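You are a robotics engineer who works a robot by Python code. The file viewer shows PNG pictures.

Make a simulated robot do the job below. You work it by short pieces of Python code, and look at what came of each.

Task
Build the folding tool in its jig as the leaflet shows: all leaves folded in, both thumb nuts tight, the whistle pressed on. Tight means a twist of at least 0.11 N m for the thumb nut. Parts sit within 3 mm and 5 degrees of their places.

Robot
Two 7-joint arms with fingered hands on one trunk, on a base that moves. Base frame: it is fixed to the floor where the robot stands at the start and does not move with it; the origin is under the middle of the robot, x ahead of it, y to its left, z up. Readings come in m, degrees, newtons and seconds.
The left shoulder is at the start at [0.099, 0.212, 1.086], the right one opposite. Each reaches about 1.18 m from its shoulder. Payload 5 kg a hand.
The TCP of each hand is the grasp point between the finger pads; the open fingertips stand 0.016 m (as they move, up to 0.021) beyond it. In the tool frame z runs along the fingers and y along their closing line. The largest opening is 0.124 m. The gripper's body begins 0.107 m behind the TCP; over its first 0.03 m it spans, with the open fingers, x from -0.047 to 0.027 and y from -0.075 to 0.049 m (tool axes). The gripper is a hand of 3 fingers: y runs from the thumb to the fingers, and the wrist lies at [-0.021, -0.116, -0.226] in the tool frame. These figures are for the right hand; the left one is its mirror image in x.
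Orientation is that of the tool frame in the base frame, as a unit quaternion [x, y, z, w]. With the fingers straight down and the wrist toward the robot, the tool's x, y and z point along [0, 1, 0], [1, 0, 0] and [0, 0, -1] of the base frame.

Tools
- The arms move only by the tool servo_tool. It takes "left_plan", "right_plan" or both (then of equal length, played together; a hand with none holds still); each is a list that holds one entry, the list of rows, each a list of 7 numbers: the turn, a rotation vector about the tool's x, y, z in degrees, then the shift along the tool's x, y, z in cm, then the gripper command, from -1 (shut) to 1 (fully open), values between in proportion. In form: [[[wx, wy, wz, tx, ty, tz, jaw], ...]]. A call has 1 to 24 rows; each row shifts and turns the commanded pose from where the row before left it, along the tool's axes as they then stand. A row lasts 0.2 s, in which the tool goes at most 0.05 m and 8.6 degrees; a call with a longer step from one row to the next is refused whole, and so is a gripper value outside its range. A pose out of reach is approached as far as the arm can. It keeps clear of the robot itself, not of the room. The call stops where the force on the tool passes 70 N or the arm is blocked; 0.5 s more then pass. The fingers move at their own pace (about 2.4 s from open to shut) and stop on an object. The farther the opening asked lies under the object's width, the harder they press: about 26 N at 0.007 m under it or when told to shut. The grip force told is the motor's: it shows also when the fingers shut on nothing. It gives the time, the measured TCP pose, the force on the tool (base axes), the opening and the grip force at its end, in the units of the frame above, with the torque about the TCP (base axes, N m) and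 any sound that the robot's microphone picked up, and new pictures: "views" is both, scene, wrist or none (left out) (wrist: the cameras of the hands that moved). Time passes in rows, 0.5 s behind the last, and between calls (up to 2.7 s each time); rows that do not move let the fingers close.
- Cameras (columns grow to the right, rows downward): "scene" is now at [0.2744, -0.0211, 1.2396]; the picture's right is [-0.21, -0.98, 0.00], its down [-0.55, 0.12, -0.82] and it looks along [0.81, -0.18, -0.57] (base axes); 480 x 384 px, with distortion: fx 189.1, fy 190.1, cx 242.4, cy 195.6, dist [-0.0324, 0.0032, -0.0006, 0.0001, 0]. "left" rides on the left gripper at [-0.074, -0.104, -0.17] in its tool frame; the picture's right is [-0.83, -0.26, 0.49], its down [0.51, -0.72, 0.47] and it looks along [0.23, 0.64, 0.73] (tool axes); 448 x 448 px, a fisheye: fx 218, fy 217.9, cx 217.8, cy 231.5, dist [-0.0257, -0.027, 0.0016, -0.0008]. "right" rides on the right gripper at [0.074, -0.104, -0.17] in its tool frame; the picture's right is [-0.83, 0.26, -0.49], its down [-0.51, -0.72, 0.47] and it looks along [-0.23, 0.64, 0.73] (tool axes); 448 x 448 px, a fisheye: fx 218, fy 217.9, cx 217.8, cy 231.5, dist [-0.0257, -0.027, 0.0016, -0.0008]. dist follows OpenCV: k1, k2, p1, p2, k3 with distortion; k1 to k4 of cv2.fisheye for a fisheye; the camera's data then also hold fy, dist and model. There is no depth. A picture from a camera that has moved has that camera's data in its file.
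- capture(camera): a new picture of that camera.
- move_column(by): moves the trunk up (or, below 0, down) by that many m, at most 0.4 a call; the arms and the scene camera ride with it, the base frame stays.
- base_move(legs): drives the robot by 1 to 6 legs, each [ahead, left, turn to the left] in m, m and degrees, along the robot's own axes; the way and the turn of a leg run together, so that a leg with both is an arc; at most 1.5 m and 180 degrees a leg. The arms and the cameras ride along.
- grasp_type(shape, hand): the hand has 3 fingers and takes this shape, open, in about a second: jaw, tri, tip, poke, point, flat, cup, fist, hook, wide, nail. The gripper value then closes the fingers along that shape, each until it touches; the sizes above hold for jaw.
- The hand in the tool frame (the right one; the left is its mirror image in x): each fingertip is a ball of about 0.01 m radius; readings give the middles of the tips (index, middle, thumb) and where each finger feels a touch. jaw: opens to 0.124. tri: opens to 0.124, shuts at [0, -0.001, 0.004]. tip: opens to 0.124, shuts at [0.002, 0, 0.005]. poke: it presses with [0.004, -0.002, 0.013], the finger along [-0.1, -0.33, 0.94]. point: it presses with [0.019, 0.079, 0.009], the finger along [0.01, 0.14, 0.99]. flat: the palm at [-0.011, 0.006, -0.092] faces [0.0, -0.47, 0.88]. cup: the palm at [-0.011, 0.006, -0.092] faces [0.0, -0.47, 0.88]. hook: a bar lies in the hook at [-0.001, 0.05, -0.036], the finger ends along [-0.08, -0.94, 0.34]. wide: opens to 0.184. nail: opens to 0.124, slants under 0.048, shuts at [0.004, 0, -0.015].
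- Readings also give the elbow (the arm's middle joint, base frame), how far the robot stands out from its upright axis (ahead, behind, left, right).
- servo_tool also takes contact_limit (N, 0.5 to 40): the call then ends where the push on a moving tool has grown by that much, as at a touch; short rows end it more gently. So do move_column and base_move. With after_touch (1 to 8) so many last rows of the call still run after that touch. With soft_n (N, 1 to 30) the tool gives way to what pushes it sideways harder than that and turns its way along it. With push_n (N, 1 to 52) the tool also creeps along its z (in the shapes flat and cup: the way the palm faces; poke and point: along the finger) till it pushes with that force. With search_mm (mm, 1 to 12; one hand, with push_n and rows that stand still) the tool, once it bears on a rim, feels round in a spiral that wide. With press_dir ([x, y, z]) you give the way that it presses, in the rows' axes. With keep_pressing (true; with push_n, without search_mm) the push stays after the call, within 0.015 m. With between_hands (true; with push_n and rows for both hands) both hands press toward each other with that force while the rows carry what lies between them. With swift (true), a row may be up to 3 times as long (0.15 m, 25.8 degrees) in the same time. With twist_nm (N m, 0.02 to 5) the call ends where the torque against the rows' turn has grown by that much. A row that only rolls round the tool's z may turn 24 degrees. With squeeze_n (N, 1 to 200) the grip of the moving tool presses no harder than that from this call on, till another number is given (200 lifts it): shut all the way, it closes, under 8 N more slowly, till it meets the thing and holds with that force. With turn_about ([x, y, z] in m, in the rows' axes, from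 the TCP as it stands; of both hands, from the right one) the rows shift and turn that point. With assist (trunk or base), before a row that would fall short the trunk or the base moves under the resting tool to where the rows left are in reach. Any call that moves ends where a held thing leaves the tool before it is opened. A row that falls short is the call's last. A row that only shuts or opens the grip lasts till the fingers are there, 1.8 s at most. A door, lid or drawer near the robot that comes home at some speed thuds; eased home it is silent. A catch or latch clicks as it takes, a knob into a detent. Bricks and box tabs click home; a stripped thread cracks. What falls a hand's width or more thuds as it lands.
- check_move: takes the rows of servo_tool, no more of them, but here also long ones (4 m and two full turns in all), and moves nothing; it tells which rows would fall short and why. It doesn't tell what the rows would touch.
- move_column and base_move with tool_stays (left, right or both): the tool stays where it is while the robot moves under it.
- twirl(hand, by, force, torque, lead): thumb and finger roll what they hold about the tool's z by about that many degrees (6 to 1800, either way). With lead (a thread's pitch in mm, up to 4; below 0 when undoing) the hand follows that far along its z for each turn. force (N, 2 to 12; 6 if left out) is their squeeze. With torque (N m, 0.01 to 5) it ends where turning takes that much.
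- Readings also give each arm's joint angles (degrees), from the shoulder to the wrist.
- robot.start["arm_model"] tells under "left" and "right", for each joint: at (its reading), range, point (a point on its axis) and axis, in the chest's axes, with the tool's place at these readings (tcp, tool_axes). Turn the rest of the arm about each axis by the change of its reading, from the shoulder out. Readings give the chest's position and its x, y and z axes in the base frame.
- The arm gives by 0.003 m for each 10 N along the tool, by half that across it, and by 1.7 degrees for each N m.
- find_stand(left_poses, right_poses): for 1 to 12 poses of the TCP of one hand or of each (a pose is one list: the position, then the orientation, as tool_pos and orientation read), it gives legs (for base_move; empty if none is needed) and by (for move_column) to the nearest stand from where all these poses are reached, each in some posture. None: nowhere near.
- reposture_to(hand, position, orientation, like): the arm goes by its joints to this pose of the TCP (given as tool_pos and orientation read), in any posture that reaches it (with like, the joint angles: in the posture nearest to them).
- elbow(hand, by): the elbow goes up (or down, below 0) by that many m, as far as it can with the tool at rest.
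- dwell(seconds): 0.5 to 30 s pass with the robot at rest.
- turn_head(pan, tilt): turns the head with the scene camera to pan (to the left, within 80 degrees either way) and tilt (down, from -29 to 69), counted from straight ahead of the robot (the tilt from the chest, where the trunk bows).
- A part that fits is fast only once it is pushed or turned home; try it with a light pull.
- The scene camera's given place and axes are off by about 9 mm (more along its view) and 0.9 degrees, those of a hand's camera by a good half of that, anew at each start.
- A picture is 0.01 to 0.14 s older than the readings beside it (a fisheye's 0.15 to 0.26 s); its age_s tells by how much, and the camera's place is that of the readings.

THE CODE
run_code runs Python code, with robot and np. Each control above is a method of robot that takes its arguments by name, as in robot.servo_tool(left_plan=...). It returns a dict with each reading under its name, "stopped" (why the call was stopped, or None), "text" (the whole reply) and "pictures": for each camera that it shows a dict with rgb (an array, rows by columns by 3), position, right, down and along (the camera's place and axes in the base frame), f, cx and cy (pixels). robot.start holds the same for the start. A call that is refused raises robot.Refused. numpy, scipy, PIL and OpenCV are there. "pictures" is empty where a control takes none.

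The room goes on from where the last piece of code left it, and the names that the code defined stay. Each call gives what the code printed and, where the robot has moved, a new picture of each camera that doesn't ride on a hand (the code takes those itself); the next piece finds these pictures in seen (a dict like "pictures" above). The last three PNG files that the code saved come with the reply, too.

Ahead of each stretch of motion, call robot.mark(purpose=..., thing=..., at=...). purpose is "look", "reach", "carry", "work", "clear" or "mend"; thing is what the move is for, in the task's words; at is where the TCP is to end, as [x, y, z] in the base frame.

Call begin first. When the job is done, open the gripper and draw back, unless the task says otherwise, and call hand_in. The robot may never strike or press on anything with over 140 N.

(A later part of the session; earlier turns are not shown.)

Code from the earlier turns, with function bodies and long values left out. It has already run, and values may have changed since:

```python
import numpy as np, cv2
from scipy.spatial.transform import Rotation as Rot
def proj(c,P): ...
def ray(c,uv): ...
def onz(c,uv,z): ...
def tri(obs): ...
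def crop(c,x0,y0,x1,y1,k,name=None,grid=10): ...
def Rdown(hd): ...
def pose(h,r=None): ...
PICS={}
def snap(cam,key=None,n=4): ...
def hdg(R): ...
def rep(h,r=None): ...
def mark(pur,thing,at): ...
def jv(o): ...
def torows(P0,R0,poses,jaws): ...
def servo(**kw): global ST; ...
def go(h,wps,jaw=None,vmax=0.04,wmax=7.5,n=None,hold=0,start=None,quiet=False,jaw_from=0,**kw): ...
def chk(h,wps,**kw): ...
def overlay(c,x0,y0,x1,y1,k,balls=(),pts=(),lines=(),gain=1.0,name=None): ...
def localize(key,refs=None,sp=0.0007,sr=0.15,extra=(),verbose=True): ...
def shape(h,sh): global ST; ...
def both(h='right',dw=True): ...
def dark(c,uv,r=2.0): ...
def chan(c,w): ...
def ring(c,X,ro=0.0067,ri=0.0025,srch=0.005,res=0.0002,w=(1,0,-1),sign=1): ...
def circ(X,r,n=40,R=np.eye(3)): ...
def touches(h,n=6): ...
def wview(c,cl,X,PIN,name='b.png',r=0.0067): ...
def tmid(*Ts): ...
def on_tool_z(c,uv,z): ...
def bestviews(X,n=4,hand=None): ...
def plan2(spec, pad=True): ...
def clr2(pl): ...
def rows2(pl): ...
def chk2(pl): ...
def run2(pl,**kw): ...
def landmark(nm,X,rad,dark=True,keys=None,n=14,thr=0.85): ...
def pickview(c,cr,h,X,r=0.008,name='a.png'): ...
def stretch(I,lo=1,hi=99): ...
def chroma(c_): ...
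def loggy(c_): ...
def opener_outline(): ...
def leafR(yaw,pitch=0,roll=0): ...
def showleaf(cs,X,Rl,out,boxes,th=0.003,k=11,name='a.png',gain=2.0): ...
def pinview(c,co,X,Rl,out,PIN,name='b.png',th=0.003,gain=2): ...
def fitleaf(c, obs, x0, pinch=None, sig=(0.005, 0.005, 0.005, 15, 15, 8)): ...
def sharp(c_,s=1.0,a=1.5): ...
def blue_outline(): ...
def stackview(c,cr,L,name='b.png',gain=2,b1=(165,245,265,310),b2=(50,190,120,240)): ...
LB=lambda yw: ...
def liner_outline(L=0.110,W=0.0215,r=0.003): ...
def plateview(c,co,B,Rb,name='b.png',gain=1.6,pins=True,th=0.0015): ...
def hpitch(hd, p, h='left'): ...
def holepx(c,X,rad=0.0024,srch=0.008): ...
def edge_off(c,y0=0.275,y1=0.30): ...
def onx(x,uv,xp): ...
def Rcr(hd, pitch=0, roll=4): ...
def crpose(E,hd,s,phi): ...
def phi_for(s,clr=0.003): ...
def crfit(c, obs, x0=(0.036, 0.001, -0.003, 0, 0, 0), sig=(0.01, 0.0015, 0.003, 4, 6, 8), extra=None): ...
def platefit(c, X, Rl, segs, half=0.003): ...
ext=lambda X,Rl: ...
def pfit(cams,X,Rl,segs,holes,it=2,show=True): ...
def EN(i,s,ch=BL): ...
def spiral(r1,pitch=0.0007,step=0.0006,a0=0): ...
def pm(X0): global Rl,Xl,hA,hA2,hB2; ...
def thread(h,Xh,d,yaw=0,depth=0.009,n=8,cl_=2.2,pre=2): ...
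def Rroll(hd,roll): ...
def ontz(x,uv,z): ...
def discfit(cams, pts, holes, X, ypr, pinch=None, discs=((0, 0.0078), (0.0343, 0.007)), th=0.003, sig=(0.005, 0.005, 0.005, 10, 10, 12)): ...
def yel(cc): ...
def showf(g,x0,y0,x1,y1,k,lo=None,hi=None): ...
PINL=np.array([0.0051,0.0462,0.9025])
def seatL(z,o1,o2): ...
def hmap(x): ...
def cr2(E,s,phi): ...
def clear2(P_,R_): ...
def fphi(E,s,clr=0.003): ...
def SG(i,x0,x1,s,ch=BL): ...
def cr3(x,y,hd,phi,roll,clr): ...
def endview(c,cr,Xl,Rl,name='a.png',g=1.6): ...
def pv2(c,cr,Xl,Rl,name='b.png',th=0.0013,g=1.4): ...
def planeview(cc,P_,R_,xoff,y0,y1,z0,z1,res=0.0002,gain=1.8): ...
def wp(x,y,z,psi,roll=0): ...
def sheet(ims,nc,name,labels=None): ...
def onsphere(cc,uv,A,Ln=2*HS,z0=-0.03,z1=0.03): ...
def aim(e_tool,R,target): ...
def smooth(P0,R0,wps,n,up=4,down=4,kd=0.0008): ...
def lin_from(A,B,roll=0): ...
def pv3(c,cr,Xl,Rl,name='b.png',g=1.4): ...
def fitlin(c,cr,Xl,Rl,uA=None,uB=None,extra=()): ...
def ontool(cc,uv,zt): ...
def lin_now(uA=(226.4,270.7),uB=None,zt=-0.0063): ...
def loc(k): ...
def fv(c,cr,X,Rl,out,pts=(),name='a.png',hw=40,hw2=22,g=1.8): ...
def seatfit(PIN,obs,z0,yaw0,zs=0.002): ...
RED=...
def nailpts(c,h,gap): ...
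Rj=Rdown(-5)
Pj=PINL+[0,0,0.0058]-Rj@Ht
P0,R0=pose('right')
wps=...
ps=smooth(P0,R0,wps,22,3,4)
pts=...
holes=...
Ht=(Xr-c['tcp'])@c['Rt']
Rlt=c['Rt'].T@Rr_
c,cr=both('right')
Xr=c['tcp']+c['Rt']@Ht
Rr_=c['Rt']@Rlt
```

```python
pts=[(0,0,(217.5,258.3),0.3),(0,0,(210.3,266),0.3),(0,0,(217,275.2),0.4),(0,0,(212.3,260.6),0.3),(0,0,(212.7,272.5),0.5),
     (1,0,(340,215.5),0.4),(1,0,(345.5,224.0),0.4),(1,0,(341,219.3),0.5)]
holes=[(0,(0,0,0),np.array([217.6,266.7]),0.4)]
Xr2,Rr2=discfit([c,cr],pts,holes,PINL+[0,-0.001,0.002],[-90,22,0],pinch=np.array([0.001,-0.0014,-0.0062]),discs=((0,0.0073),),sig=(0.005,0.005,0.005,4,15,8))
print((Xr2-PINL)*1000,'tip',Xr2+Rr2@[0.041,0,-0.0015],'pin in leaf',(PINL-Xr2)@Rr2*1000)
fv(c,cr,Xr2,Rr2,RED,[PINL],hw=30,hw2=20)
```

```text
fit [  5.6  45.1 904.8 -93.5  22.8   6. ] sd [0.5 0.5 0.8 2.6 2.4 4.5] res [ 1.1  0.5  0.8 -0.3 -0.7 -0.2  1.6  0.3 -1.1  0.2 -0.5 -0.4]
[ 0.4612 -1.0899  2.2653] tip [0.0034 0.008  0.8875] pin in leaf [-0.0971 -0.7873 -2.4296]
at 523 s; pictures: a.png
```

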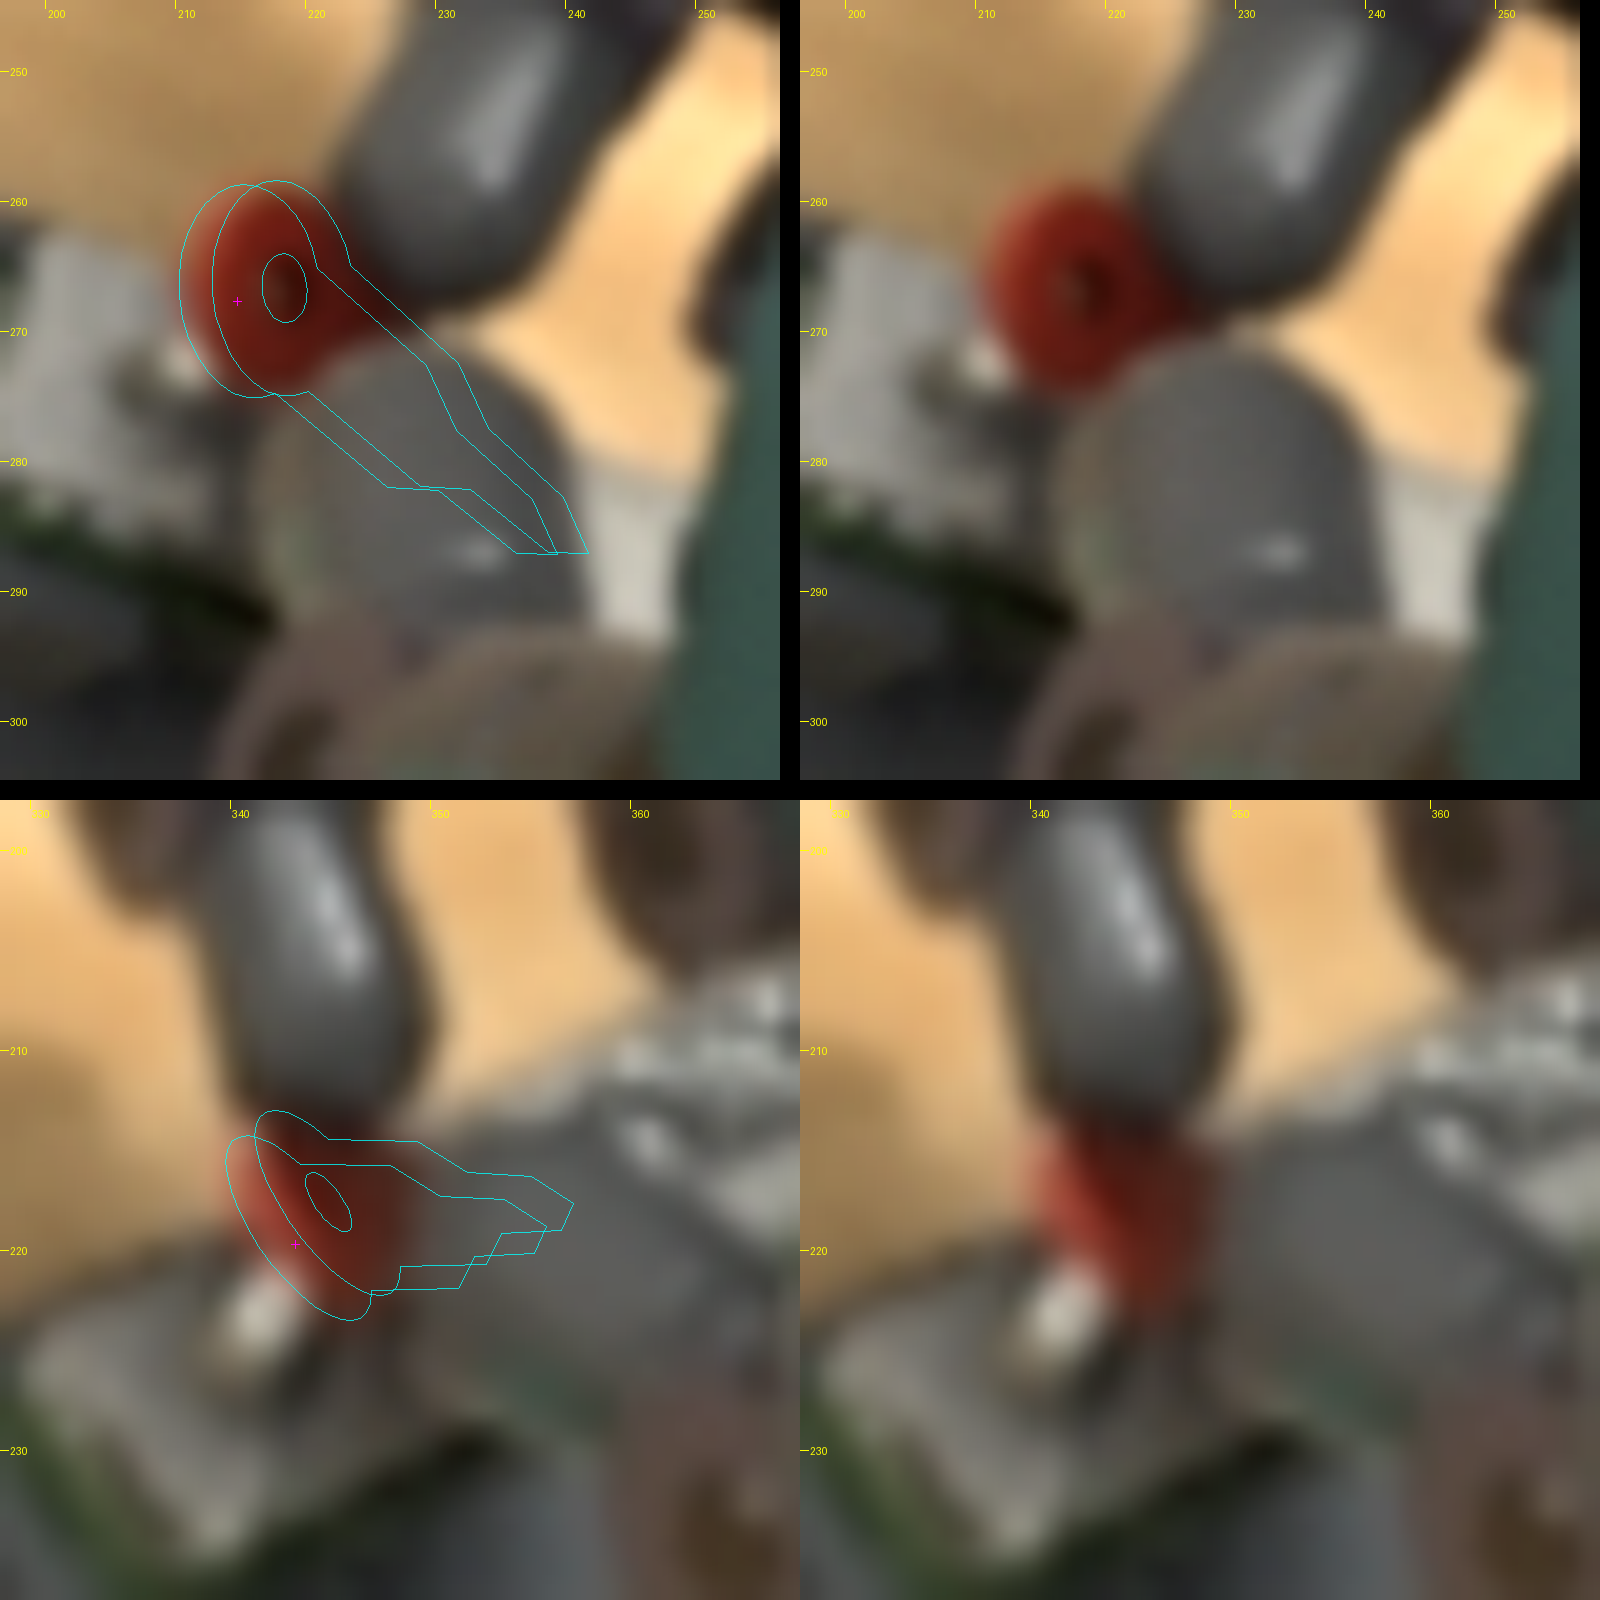

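```python
import inspect
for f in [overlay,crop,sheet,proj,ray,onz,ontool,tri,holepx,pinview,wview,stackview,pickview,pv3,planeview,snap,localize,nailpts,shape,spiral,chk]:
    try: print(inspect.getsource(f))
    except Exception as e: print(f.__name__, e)
rep('right');rep('left')
print(Xr2,Rr2,Ht,Rlt,RED.shape,RED.min(0),RED.max(0))
fv(c,cr,Xr2,Rr2,RED,pts=[PINL])
```

```text
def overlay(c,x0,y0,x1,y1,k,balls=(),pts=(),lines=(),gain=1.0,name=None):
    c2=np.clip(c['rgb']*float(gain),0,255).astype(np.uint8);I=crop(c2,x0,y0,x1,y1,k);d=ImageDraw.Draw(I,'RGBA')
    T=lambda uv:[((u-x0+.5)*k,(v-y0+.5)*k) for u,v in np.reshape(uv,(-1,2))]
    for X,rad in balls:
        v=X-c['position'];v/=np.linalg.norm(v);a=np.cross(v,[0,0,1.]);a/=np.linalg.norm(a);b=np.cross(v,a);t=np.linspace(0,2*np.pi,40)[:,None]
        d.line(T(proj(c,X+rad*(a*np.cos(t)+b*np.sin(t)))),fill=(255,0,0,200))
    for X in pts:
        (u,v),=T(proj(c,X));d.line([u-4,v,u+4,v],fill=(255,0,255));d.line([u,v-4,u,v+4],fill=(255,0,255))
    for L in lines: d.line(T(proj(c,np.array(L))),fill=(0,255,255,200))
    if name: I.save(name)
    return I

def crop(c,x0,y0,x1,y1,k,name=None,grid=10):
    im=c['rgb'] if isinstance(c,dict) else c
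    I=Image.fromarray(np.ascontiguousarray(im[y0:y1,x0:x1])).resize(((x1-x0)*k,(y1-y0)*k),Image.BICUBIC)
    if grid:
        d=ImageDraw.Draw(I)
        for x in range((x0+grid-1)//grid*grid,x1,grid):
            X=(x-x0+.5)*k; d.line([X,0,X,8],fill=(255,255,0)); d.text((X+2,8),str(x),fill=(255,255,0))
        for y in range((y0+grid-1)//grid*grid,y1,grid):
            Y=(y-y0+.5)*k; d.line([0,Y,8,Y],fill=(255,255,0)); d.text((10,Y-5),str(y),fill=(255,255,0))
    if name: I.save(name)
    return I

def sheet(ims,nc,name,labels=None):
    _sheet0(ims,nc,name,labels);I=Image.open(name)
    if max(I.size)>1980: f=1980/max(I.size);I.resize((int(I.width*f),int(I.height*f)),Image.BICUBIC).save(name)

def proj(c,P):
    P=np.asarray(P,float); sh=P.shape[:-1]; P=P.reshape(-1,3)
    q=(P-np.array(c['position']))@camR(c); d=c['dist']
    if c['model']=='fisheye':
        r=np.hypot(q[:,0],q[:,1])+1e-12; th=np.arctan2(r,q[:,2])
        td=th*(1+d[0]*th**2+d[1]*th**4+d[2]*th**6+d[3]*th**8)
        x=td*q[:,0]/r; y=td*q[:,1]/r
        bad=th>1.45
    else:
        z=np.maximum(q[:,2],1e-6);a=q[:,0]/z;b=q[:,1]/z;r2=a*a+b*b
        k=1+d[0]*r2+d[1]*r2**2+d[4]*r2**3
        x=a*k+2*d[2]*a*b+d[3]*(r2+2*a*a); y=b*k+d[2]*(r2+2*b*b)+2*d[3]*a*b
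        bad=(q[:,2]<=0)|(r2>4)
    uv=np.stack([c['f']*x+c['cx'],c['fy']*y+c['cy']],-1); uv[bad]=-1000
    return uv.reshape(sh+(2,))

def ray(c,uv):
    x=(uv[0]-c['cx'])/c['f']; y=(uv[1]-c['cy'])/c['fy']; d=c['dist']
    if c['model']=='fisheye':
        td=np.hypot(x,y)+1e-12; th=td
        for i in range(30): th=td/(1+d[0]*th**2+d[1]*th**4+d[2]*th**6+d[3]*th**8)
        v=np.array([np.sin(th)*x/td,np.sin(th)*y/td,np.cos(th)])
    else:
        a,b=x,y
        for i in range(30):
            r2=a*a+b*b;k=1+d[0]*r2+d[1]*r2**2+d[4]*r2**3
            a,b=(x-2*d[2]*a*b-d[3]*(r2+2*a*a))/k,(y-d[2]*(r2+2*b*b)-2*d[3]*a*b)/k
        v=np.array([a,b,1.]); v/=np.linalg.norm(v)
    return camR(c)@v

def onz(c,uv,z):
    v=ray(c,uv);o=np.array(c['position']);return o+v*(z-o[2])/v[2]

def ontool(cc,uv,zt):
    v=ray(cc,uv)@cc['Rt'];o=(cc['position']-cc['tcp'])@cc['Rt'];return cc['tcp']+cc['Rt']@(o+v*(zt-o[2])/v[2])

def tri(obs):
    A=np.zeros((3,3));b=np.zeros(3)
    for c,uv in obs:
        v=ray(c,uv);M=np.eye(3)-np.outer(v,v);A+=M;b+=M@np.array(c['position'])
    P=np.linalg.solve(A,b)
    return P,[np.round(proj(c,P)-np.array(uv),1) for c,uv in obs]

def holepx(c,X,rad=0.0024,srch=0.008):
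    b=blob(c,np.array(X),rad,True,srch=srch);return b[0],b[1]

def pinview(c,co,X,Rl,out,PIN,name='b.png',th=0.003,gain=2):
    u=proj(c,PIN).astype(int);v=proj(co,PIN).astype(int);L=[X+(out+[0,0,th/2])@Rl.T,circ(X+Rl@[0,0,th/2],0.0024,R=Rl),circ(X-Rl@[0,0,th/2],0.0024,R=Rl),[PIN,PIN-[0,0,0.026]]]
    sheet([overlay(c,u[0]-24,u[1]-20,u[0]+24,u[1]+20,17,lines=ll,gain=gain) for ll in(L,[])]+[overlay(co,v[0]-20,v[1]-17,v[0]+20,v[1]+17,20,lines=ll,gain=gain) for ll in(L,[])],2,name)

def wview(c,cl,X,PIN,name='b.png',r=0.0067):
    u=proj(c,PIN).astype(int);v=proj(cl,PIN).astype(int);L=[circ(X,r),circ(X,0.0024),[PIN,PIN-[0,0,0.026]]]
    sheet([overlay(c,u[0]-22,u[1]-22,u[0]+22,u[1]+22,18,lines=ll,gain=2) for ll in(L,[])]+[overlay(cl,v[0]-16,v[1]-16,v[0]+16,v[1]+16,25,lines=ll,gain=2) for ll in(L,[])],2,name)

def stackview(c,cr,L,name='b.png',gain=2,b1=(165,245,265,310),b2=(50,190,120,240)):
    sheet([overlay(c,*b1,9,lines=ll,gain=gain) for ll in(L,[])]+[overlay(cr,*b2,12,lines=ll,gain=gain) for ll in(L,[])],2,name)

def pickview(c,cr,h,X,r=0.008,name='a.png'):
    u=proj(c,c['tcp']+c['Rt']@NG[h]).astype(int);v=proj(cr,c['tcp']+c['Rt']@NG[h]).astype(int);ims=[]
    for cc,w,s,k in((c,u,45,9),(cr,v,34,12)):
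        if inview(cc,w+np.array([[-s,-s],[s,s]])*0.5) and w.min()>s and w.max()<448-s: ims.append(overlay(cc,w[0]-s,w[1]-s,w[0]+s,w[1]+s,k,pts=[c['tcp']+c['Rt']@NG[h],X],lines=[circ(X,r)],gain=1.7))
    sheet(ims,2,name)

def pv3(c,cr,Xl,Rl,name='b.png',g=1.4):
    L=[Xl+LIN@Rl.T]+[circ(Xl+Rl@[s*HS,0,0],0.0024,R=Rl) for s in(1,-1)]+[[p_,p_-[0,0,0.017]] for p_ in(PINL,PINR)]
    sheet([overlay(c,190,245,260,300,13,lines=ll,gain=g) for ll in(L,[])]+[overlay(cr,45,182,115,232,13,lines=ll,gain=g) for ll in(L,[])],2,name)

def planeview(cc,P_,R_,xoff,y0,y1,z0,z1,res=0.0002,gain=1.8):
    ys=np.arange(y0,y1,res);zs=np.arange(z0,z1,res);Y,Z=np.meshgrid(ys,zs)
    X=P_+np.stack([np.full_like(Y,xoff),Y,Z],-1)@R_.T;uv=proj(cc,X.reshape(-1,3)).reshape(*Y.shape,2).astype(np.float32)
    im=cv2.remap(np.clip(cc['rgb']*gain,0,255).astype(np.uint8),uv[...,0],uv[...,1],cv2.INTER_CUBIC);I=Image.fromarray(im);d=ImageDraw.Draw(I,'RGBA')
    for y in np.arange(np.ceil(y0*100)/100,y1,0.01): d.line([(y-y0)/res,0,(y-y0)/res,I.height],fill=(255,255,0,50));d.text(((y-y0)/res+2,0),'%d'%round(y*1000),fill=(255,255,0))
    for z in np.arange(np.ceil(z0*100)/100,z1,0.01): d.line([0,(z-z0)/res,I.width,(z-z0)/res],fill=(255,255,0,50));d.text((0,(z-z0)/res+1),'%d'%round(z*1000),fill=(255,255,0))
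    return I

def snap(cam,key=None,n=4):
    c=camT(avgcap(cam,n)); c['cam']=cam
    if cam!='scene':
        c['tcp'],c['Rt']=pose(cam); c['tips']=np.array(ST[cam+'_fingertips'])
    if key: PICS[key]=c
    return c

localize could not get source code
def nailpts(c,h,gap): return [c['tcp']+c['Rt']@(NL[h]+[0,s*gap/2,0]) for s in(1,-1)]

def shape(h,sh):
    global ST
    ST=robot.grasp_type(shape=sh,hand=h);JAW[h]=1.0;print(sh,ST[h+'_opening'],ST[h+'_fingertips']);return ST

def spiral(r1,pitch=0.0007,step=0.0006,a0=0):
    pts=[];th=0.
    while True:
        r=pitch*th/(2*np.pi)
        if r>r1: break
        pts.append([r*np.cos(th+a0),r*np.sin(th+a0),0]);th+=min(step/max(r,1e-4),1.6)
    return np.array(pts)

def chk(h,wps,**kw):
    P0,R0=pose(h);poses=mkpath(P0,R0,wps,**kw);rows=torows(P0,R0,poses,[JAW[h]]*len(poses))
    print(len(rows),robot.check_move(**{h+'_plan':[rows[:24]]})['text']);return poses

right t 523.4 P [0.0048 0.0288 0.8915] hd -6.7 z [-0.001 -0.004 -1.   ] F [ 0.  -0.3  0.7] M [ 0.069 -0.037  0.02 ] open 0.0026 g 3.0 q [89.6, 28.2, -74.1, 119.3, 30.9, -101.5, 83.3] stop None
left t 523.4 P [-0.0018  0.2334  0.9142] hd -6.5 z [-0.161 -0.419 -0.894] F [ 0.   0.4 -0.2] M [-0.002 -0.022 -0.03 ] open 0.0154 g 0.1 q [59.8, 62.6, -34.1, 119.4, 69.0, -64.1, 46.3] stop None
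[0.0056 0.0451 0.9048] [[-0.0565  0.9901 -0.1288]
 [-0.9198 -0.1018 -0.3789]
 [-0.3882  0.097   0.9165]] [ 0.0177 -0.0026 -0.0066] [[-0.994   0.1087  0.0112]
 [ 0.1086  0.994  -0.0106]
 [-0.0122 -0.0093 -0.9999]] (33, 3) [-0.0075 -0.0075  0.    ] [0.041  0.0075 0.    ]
at 523 s; pictures: a.png
```

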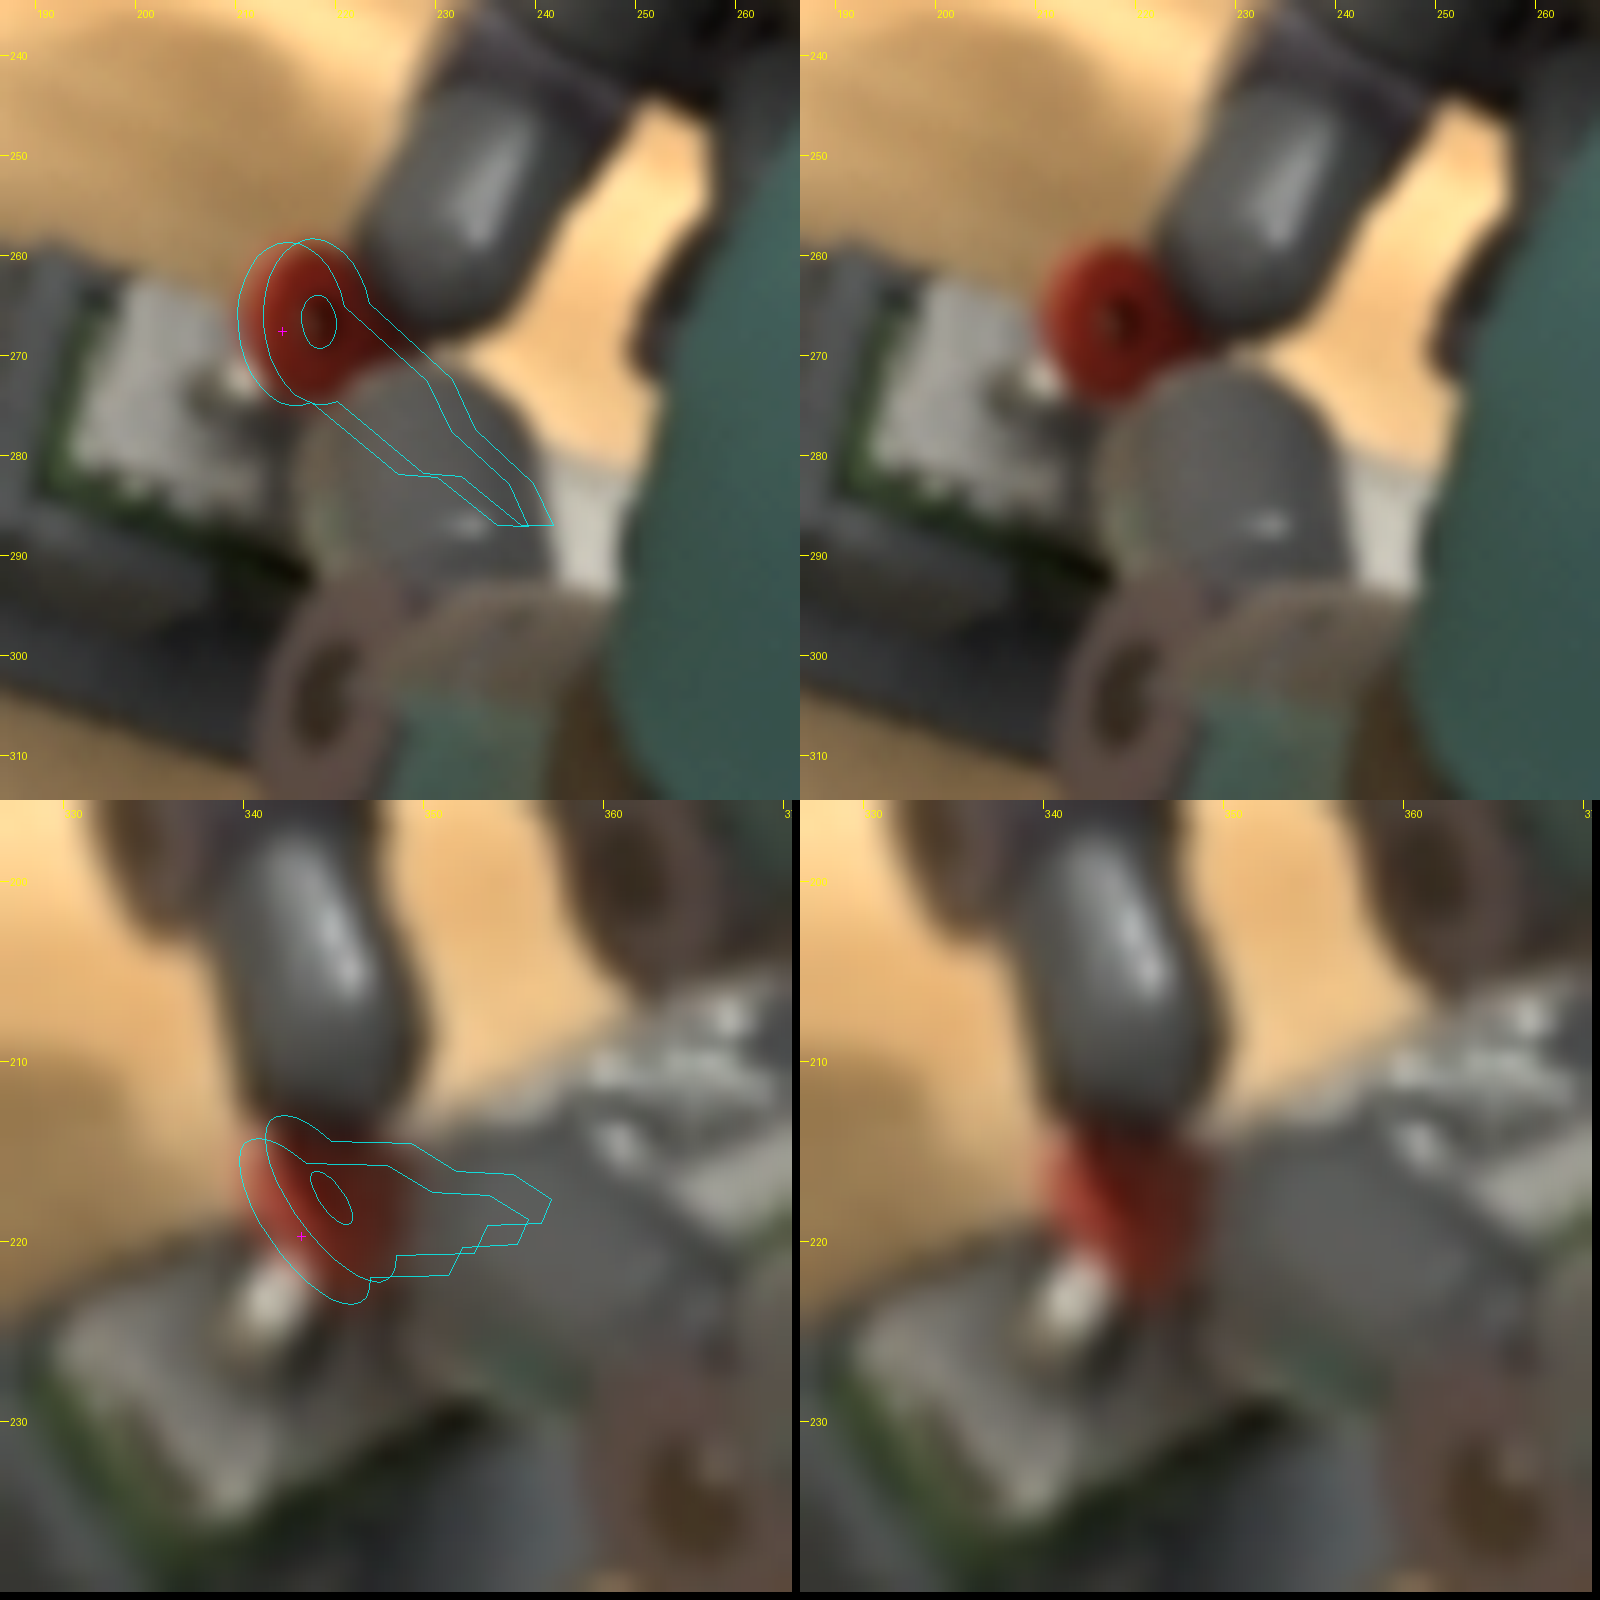

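```python
P0,R0=pose('right');off=c['tcp']-P0;print('off',off*1000)
ab=PINL-off
dR=Rot.from_euler('x',-16,degrees=True).as_matrix();P1=ab+dR@(P0-ab)+[-0.0007,0,0.001]
ps=[(ab+Rot.from_euler('x',-16*k,degrees=True).as_matrix()@(P0-ab)+np.array([-0.0007,0,0.001])*min(1,2*k),Rot.from_euler('x',-16*k,degrees=True).as_matrix()@R0) for k in (0.1,0.3,0.5,0.7,0.9,1)]
rows=torows(P0,R0,ps,[-1]*len(ps));print(np.round(rows,2))
print(robot.check_move(right_plan=[rows])['text'])
print([ (j['range']) for j in robot.start['arm_model']['right']['joints']] if 'joints' in robot.start['arm_model']['right'] else robot.start['arm_model']['right'].keys())
```

```text
off [ 0.7447 -0.0375  0.2746]
[[-0.19 -1.59  0.   -0.03 -0.01 -0.07 -1.  ]
 [-0.38 -3.18  0.   -0.06 -0.02 -0.14 -1.  ]
 [-0.38 -3.18  0.   -0.06 -0.02 -0.14 -1.  ]
 [-0.38 -3.18  0.   -0.06  0.01 -0.1  -1.  ]
 [-0.38 -3.18  0.   -0.06  0.01 -0.1  -1.  ]
 [-0.19 -1.59  0.   -0.03  0.   -0.05 -1.  ]]
every row is in reach
right fingertips at the last pose, as now bent (base frame): [[0.659, 0.047, 0.91], [0.641, 0.052, 0.963], [0.636, 0.055, 0.912]]
dict_keys(['at', 'range', 'point', 'axis', 'slides', 'tcp', 'tool_axes'])
at 523 s; pictures: scene
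```

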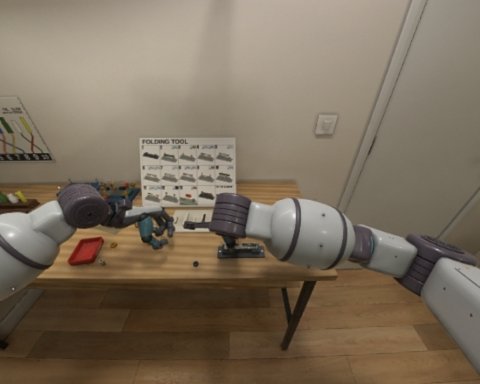

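```python
print(robot.start['arm_model']['right']['range'])
mark('mend','red leaf',ps[-1][0])
r=servo(right_plan=[rows],contact_limit=3);rep('right')
c,cr=both('right')
Pv=c['tcp'];Rv=c['Rt']
# prediction if the pinch is rigid
cold=PICS['R186'] if 'R186' in PICS else None
Hrig=cold['Rt'].T@(Xr2-cold['tcp']);Rrig=cold['Rt'].T@Rr2
Xp=Pv+Rv@Hrig;Rp=Rv@Rrig;print((Xp-PINL)*1000,Rot.from_matrix(Rp).as_euler('ZYX',degrees=True))
pinview(c,cr,Xp,Rp,RED,PINL)
```

```text
[[-66.0, 170.0], [-23.0, 147.0], [-147.0, 147.0], [2.0, 144.0], [-164.0, 164.0], [-115.0, 115.0], [-172.0, 172.0]]
right t 525.1 P [0.0055 0.027  0.8973] hd -6.3 z [ 0.005 -0.276 -0.961] F [-0.4  0.1  0.5] M [ 0.043  0.028 -0.02 ] open 0.0024 g 2.4 q [98.0, 22.3, -83.7, 114.9, 32.5, -111.9, 81.5] stop None
touch None tips [[0.0058, 0.0078, -0.0134], [0.0035, -0.0092, -0.016]] open 0.0001 meanF [ 0.2 -0.3  0.4]
R187 leaf pts 59 rms 0.09 {'jsL': [0.1, -0.3], 'nutL': [0.0, 0.0]} d [ 0.65 -0.65  0.14] [ 0.04  0.1  -0.06] tcp [0.0054 0.0264 0.8977]
L187 leaf pts 92 rms 0.08 {'jsL': [-0.1, 0.0], 'nutL': [0.1, -0.3]} d [ 0.62 -0.69 -0.01] [0.03 0.06 0.09] tcp [-0.0006  0.2331  0.9139]
[ 1.004  -0.4266  3.5657] [-93.0753   7.1223   6.95  ]
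at 526 s; pictures: scene, b.png
```

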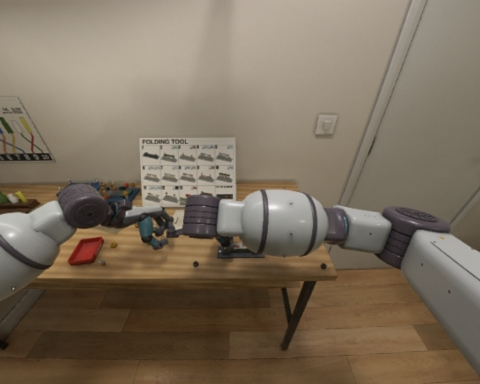

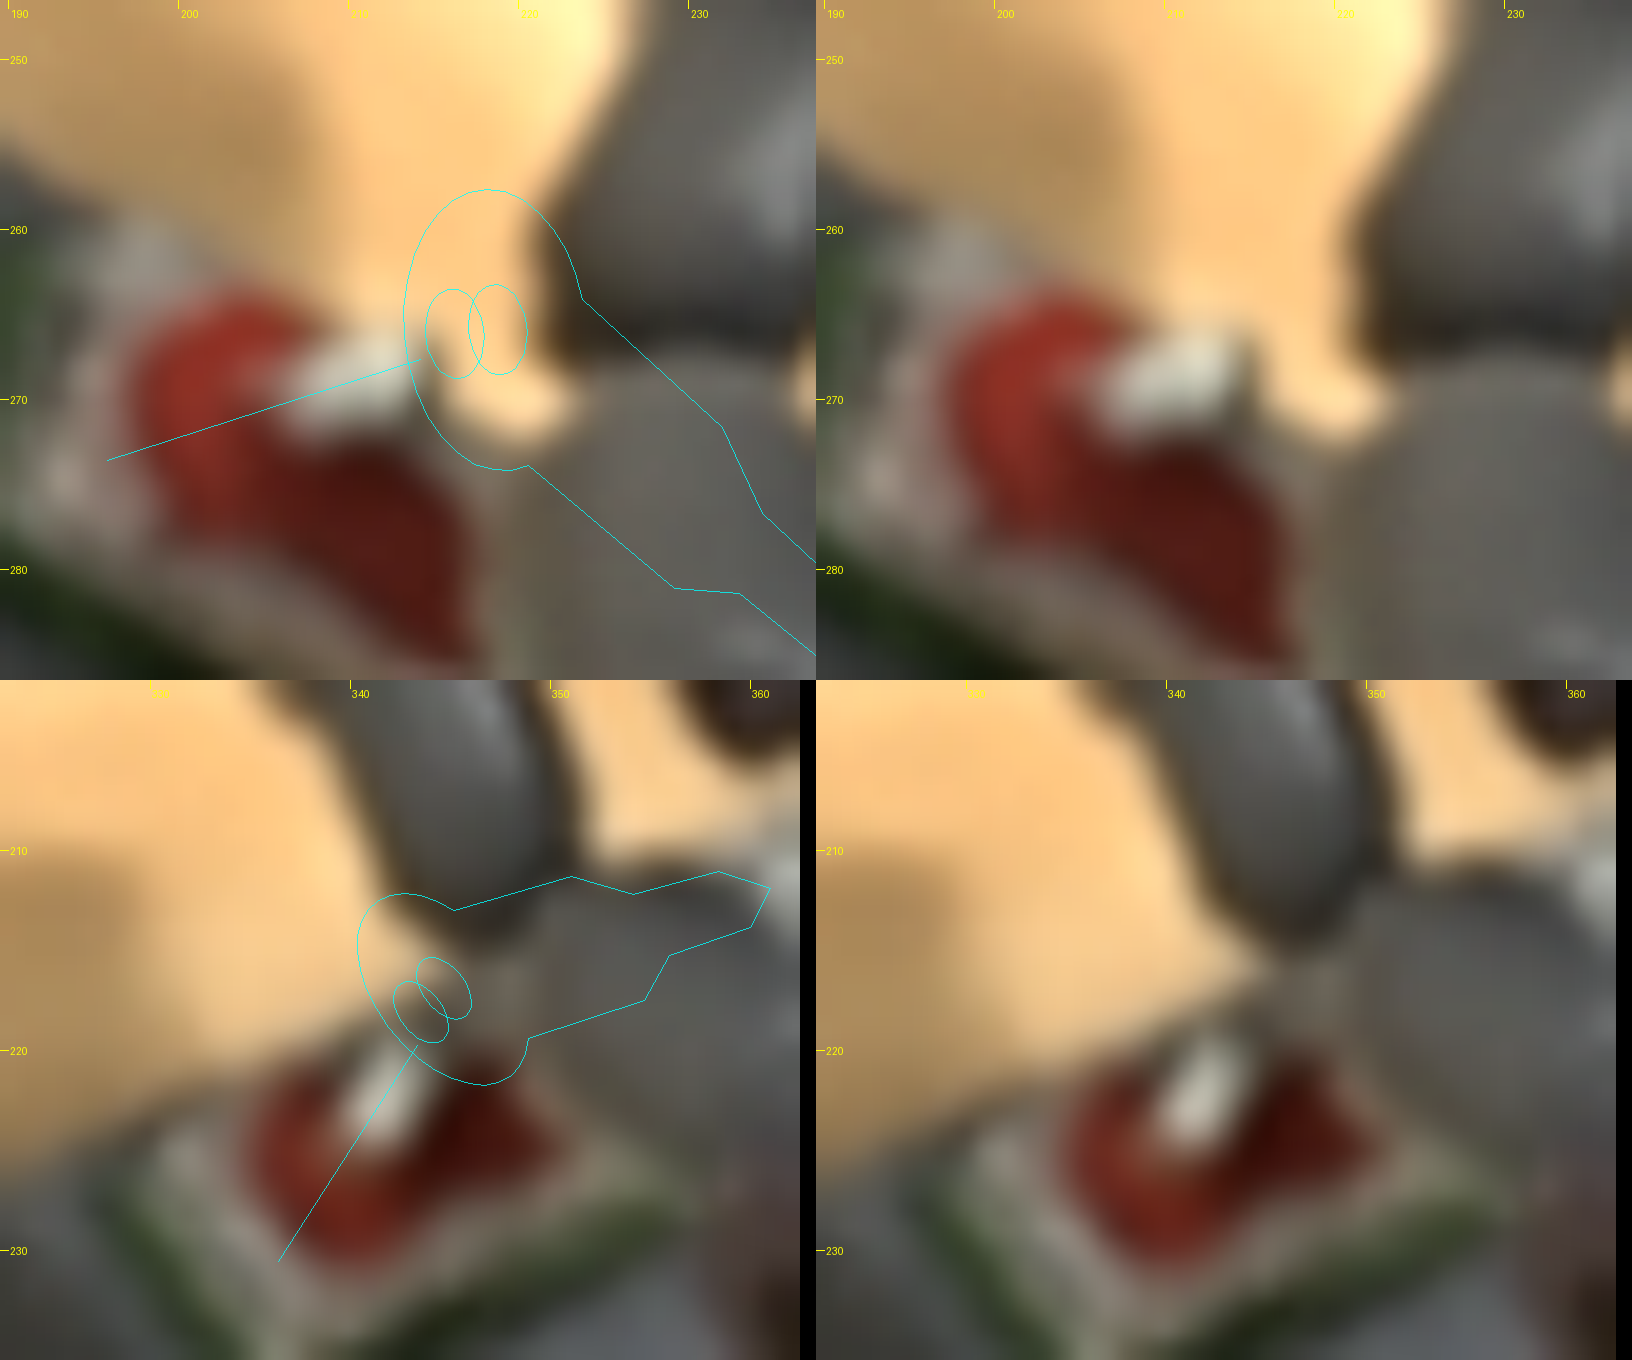

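```python
print(r['text'][-600:])
Xs=np.array([PINL[0],PINL[1],0.8878]);Rs=leafR(-90)
fv(c,cr,Xs,Rs,RED,pts=[PINL],g=2.2,hw=32,hw2=22)
```

```text
pper_force: 2.4
right_shape: nail
right_fingertips: [[0.0062, 0.01, -0.0151], [-0.0114, -0.0049, -0.0639], [0.0044, -0.0107, -0.0179]]
right_joint angles: [98.0, 22.3, -83.7, 114.9, 32.5, -111.9, 81.5]
right_elbow: [0.3664, -0.2608, 1.0766]
right joints allow a turn about the tool's z of: [80.0, -250.0]
trunk travel left (down, up): [-0.425, 0.138]
robot x, y, heading: [0.0301, 0.2585, -21.5]
stands out: [0.723, 0.262, 0.723, 0.432]
chest position: [0.0813, 0.2376, 1.2394]
chest axes: [[0.8217, -0.3248, -0.4684], [0.3677, 0.9299, 0.0001], [0.4355, -0.1723, 0.8835]]
head pan, tilt: [-0.1, 36.0]
at 526 s; pictures: a.png
```

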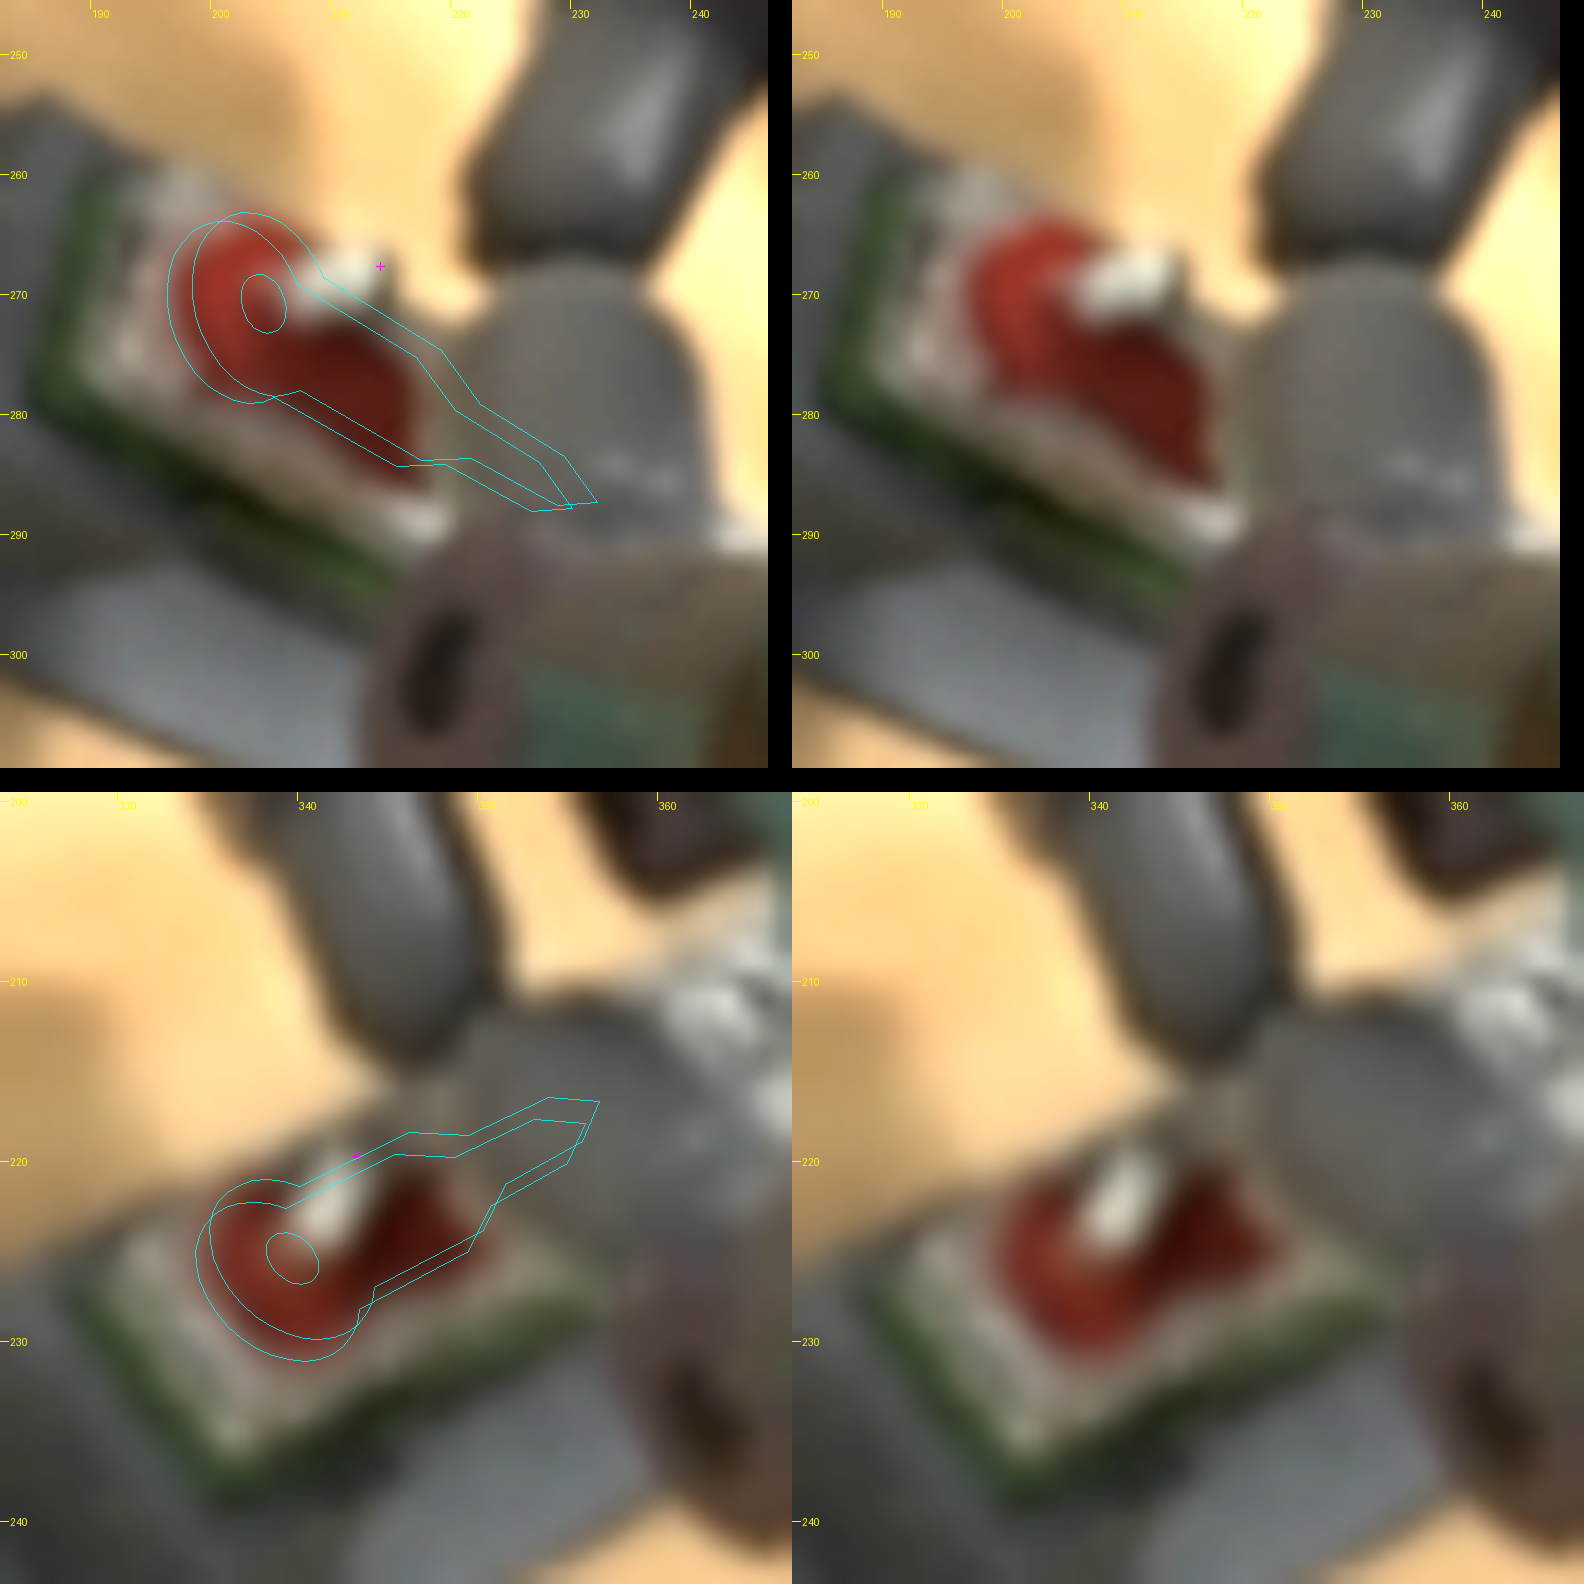

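```python
G=np.array([0.005,0.018,0.928]);mark('clear','red leaf',G)
go('right',[(G,Rdown(-5))],jaw=jv(0.016),n=5)
c,cr=both('right')
fv(c,cr,Xs,Rs,RED,pts=[PINL],g=1.8,hw=32,hw2=22)
```

```text
right t 527.0 P [0.0053 0.0187 0.9297] hd -5.0 z [-0.002 -0.003 -1.   ] F [ 1.   1.  -0.1] M [ 0.021  0.03  -0.02 ] open 0.0147 g 0.1 q [98.0, 31.0, -78.6, 121.1, 38.4, -99.0, 86.0] stop None
   err mm [0.3 0.7 1.7] deg [-0.18  0.14  0.  ] rows 5
touch None tips [[0.0045, 0.0182, -0.0148], [0.0031, -0.0185, -0.0172]] open 0.0147 meanF [-0.3 -0.2  0.1]
R188 leaf pts 75 rms 0.1 {'jsL': [-0.2, -0.5], 'nutL': [0.1, 0.3]} d [-0.05 -0.52 -0.58] [0.11 0.03 0.09] tcp [0.0052 0.0178 0.9282]
L188 leaf pts 92 rms 0.09 {'jsL': [-0.1, -0.1], 'nutL': [0.1, -0.2]} d [ 0.62 -0.66 -0.02] [0.03 0.09 0.1 ] tcp [-0.0006  0.2331  0.9139]
at 528 s; pictures: scene, a.png
```

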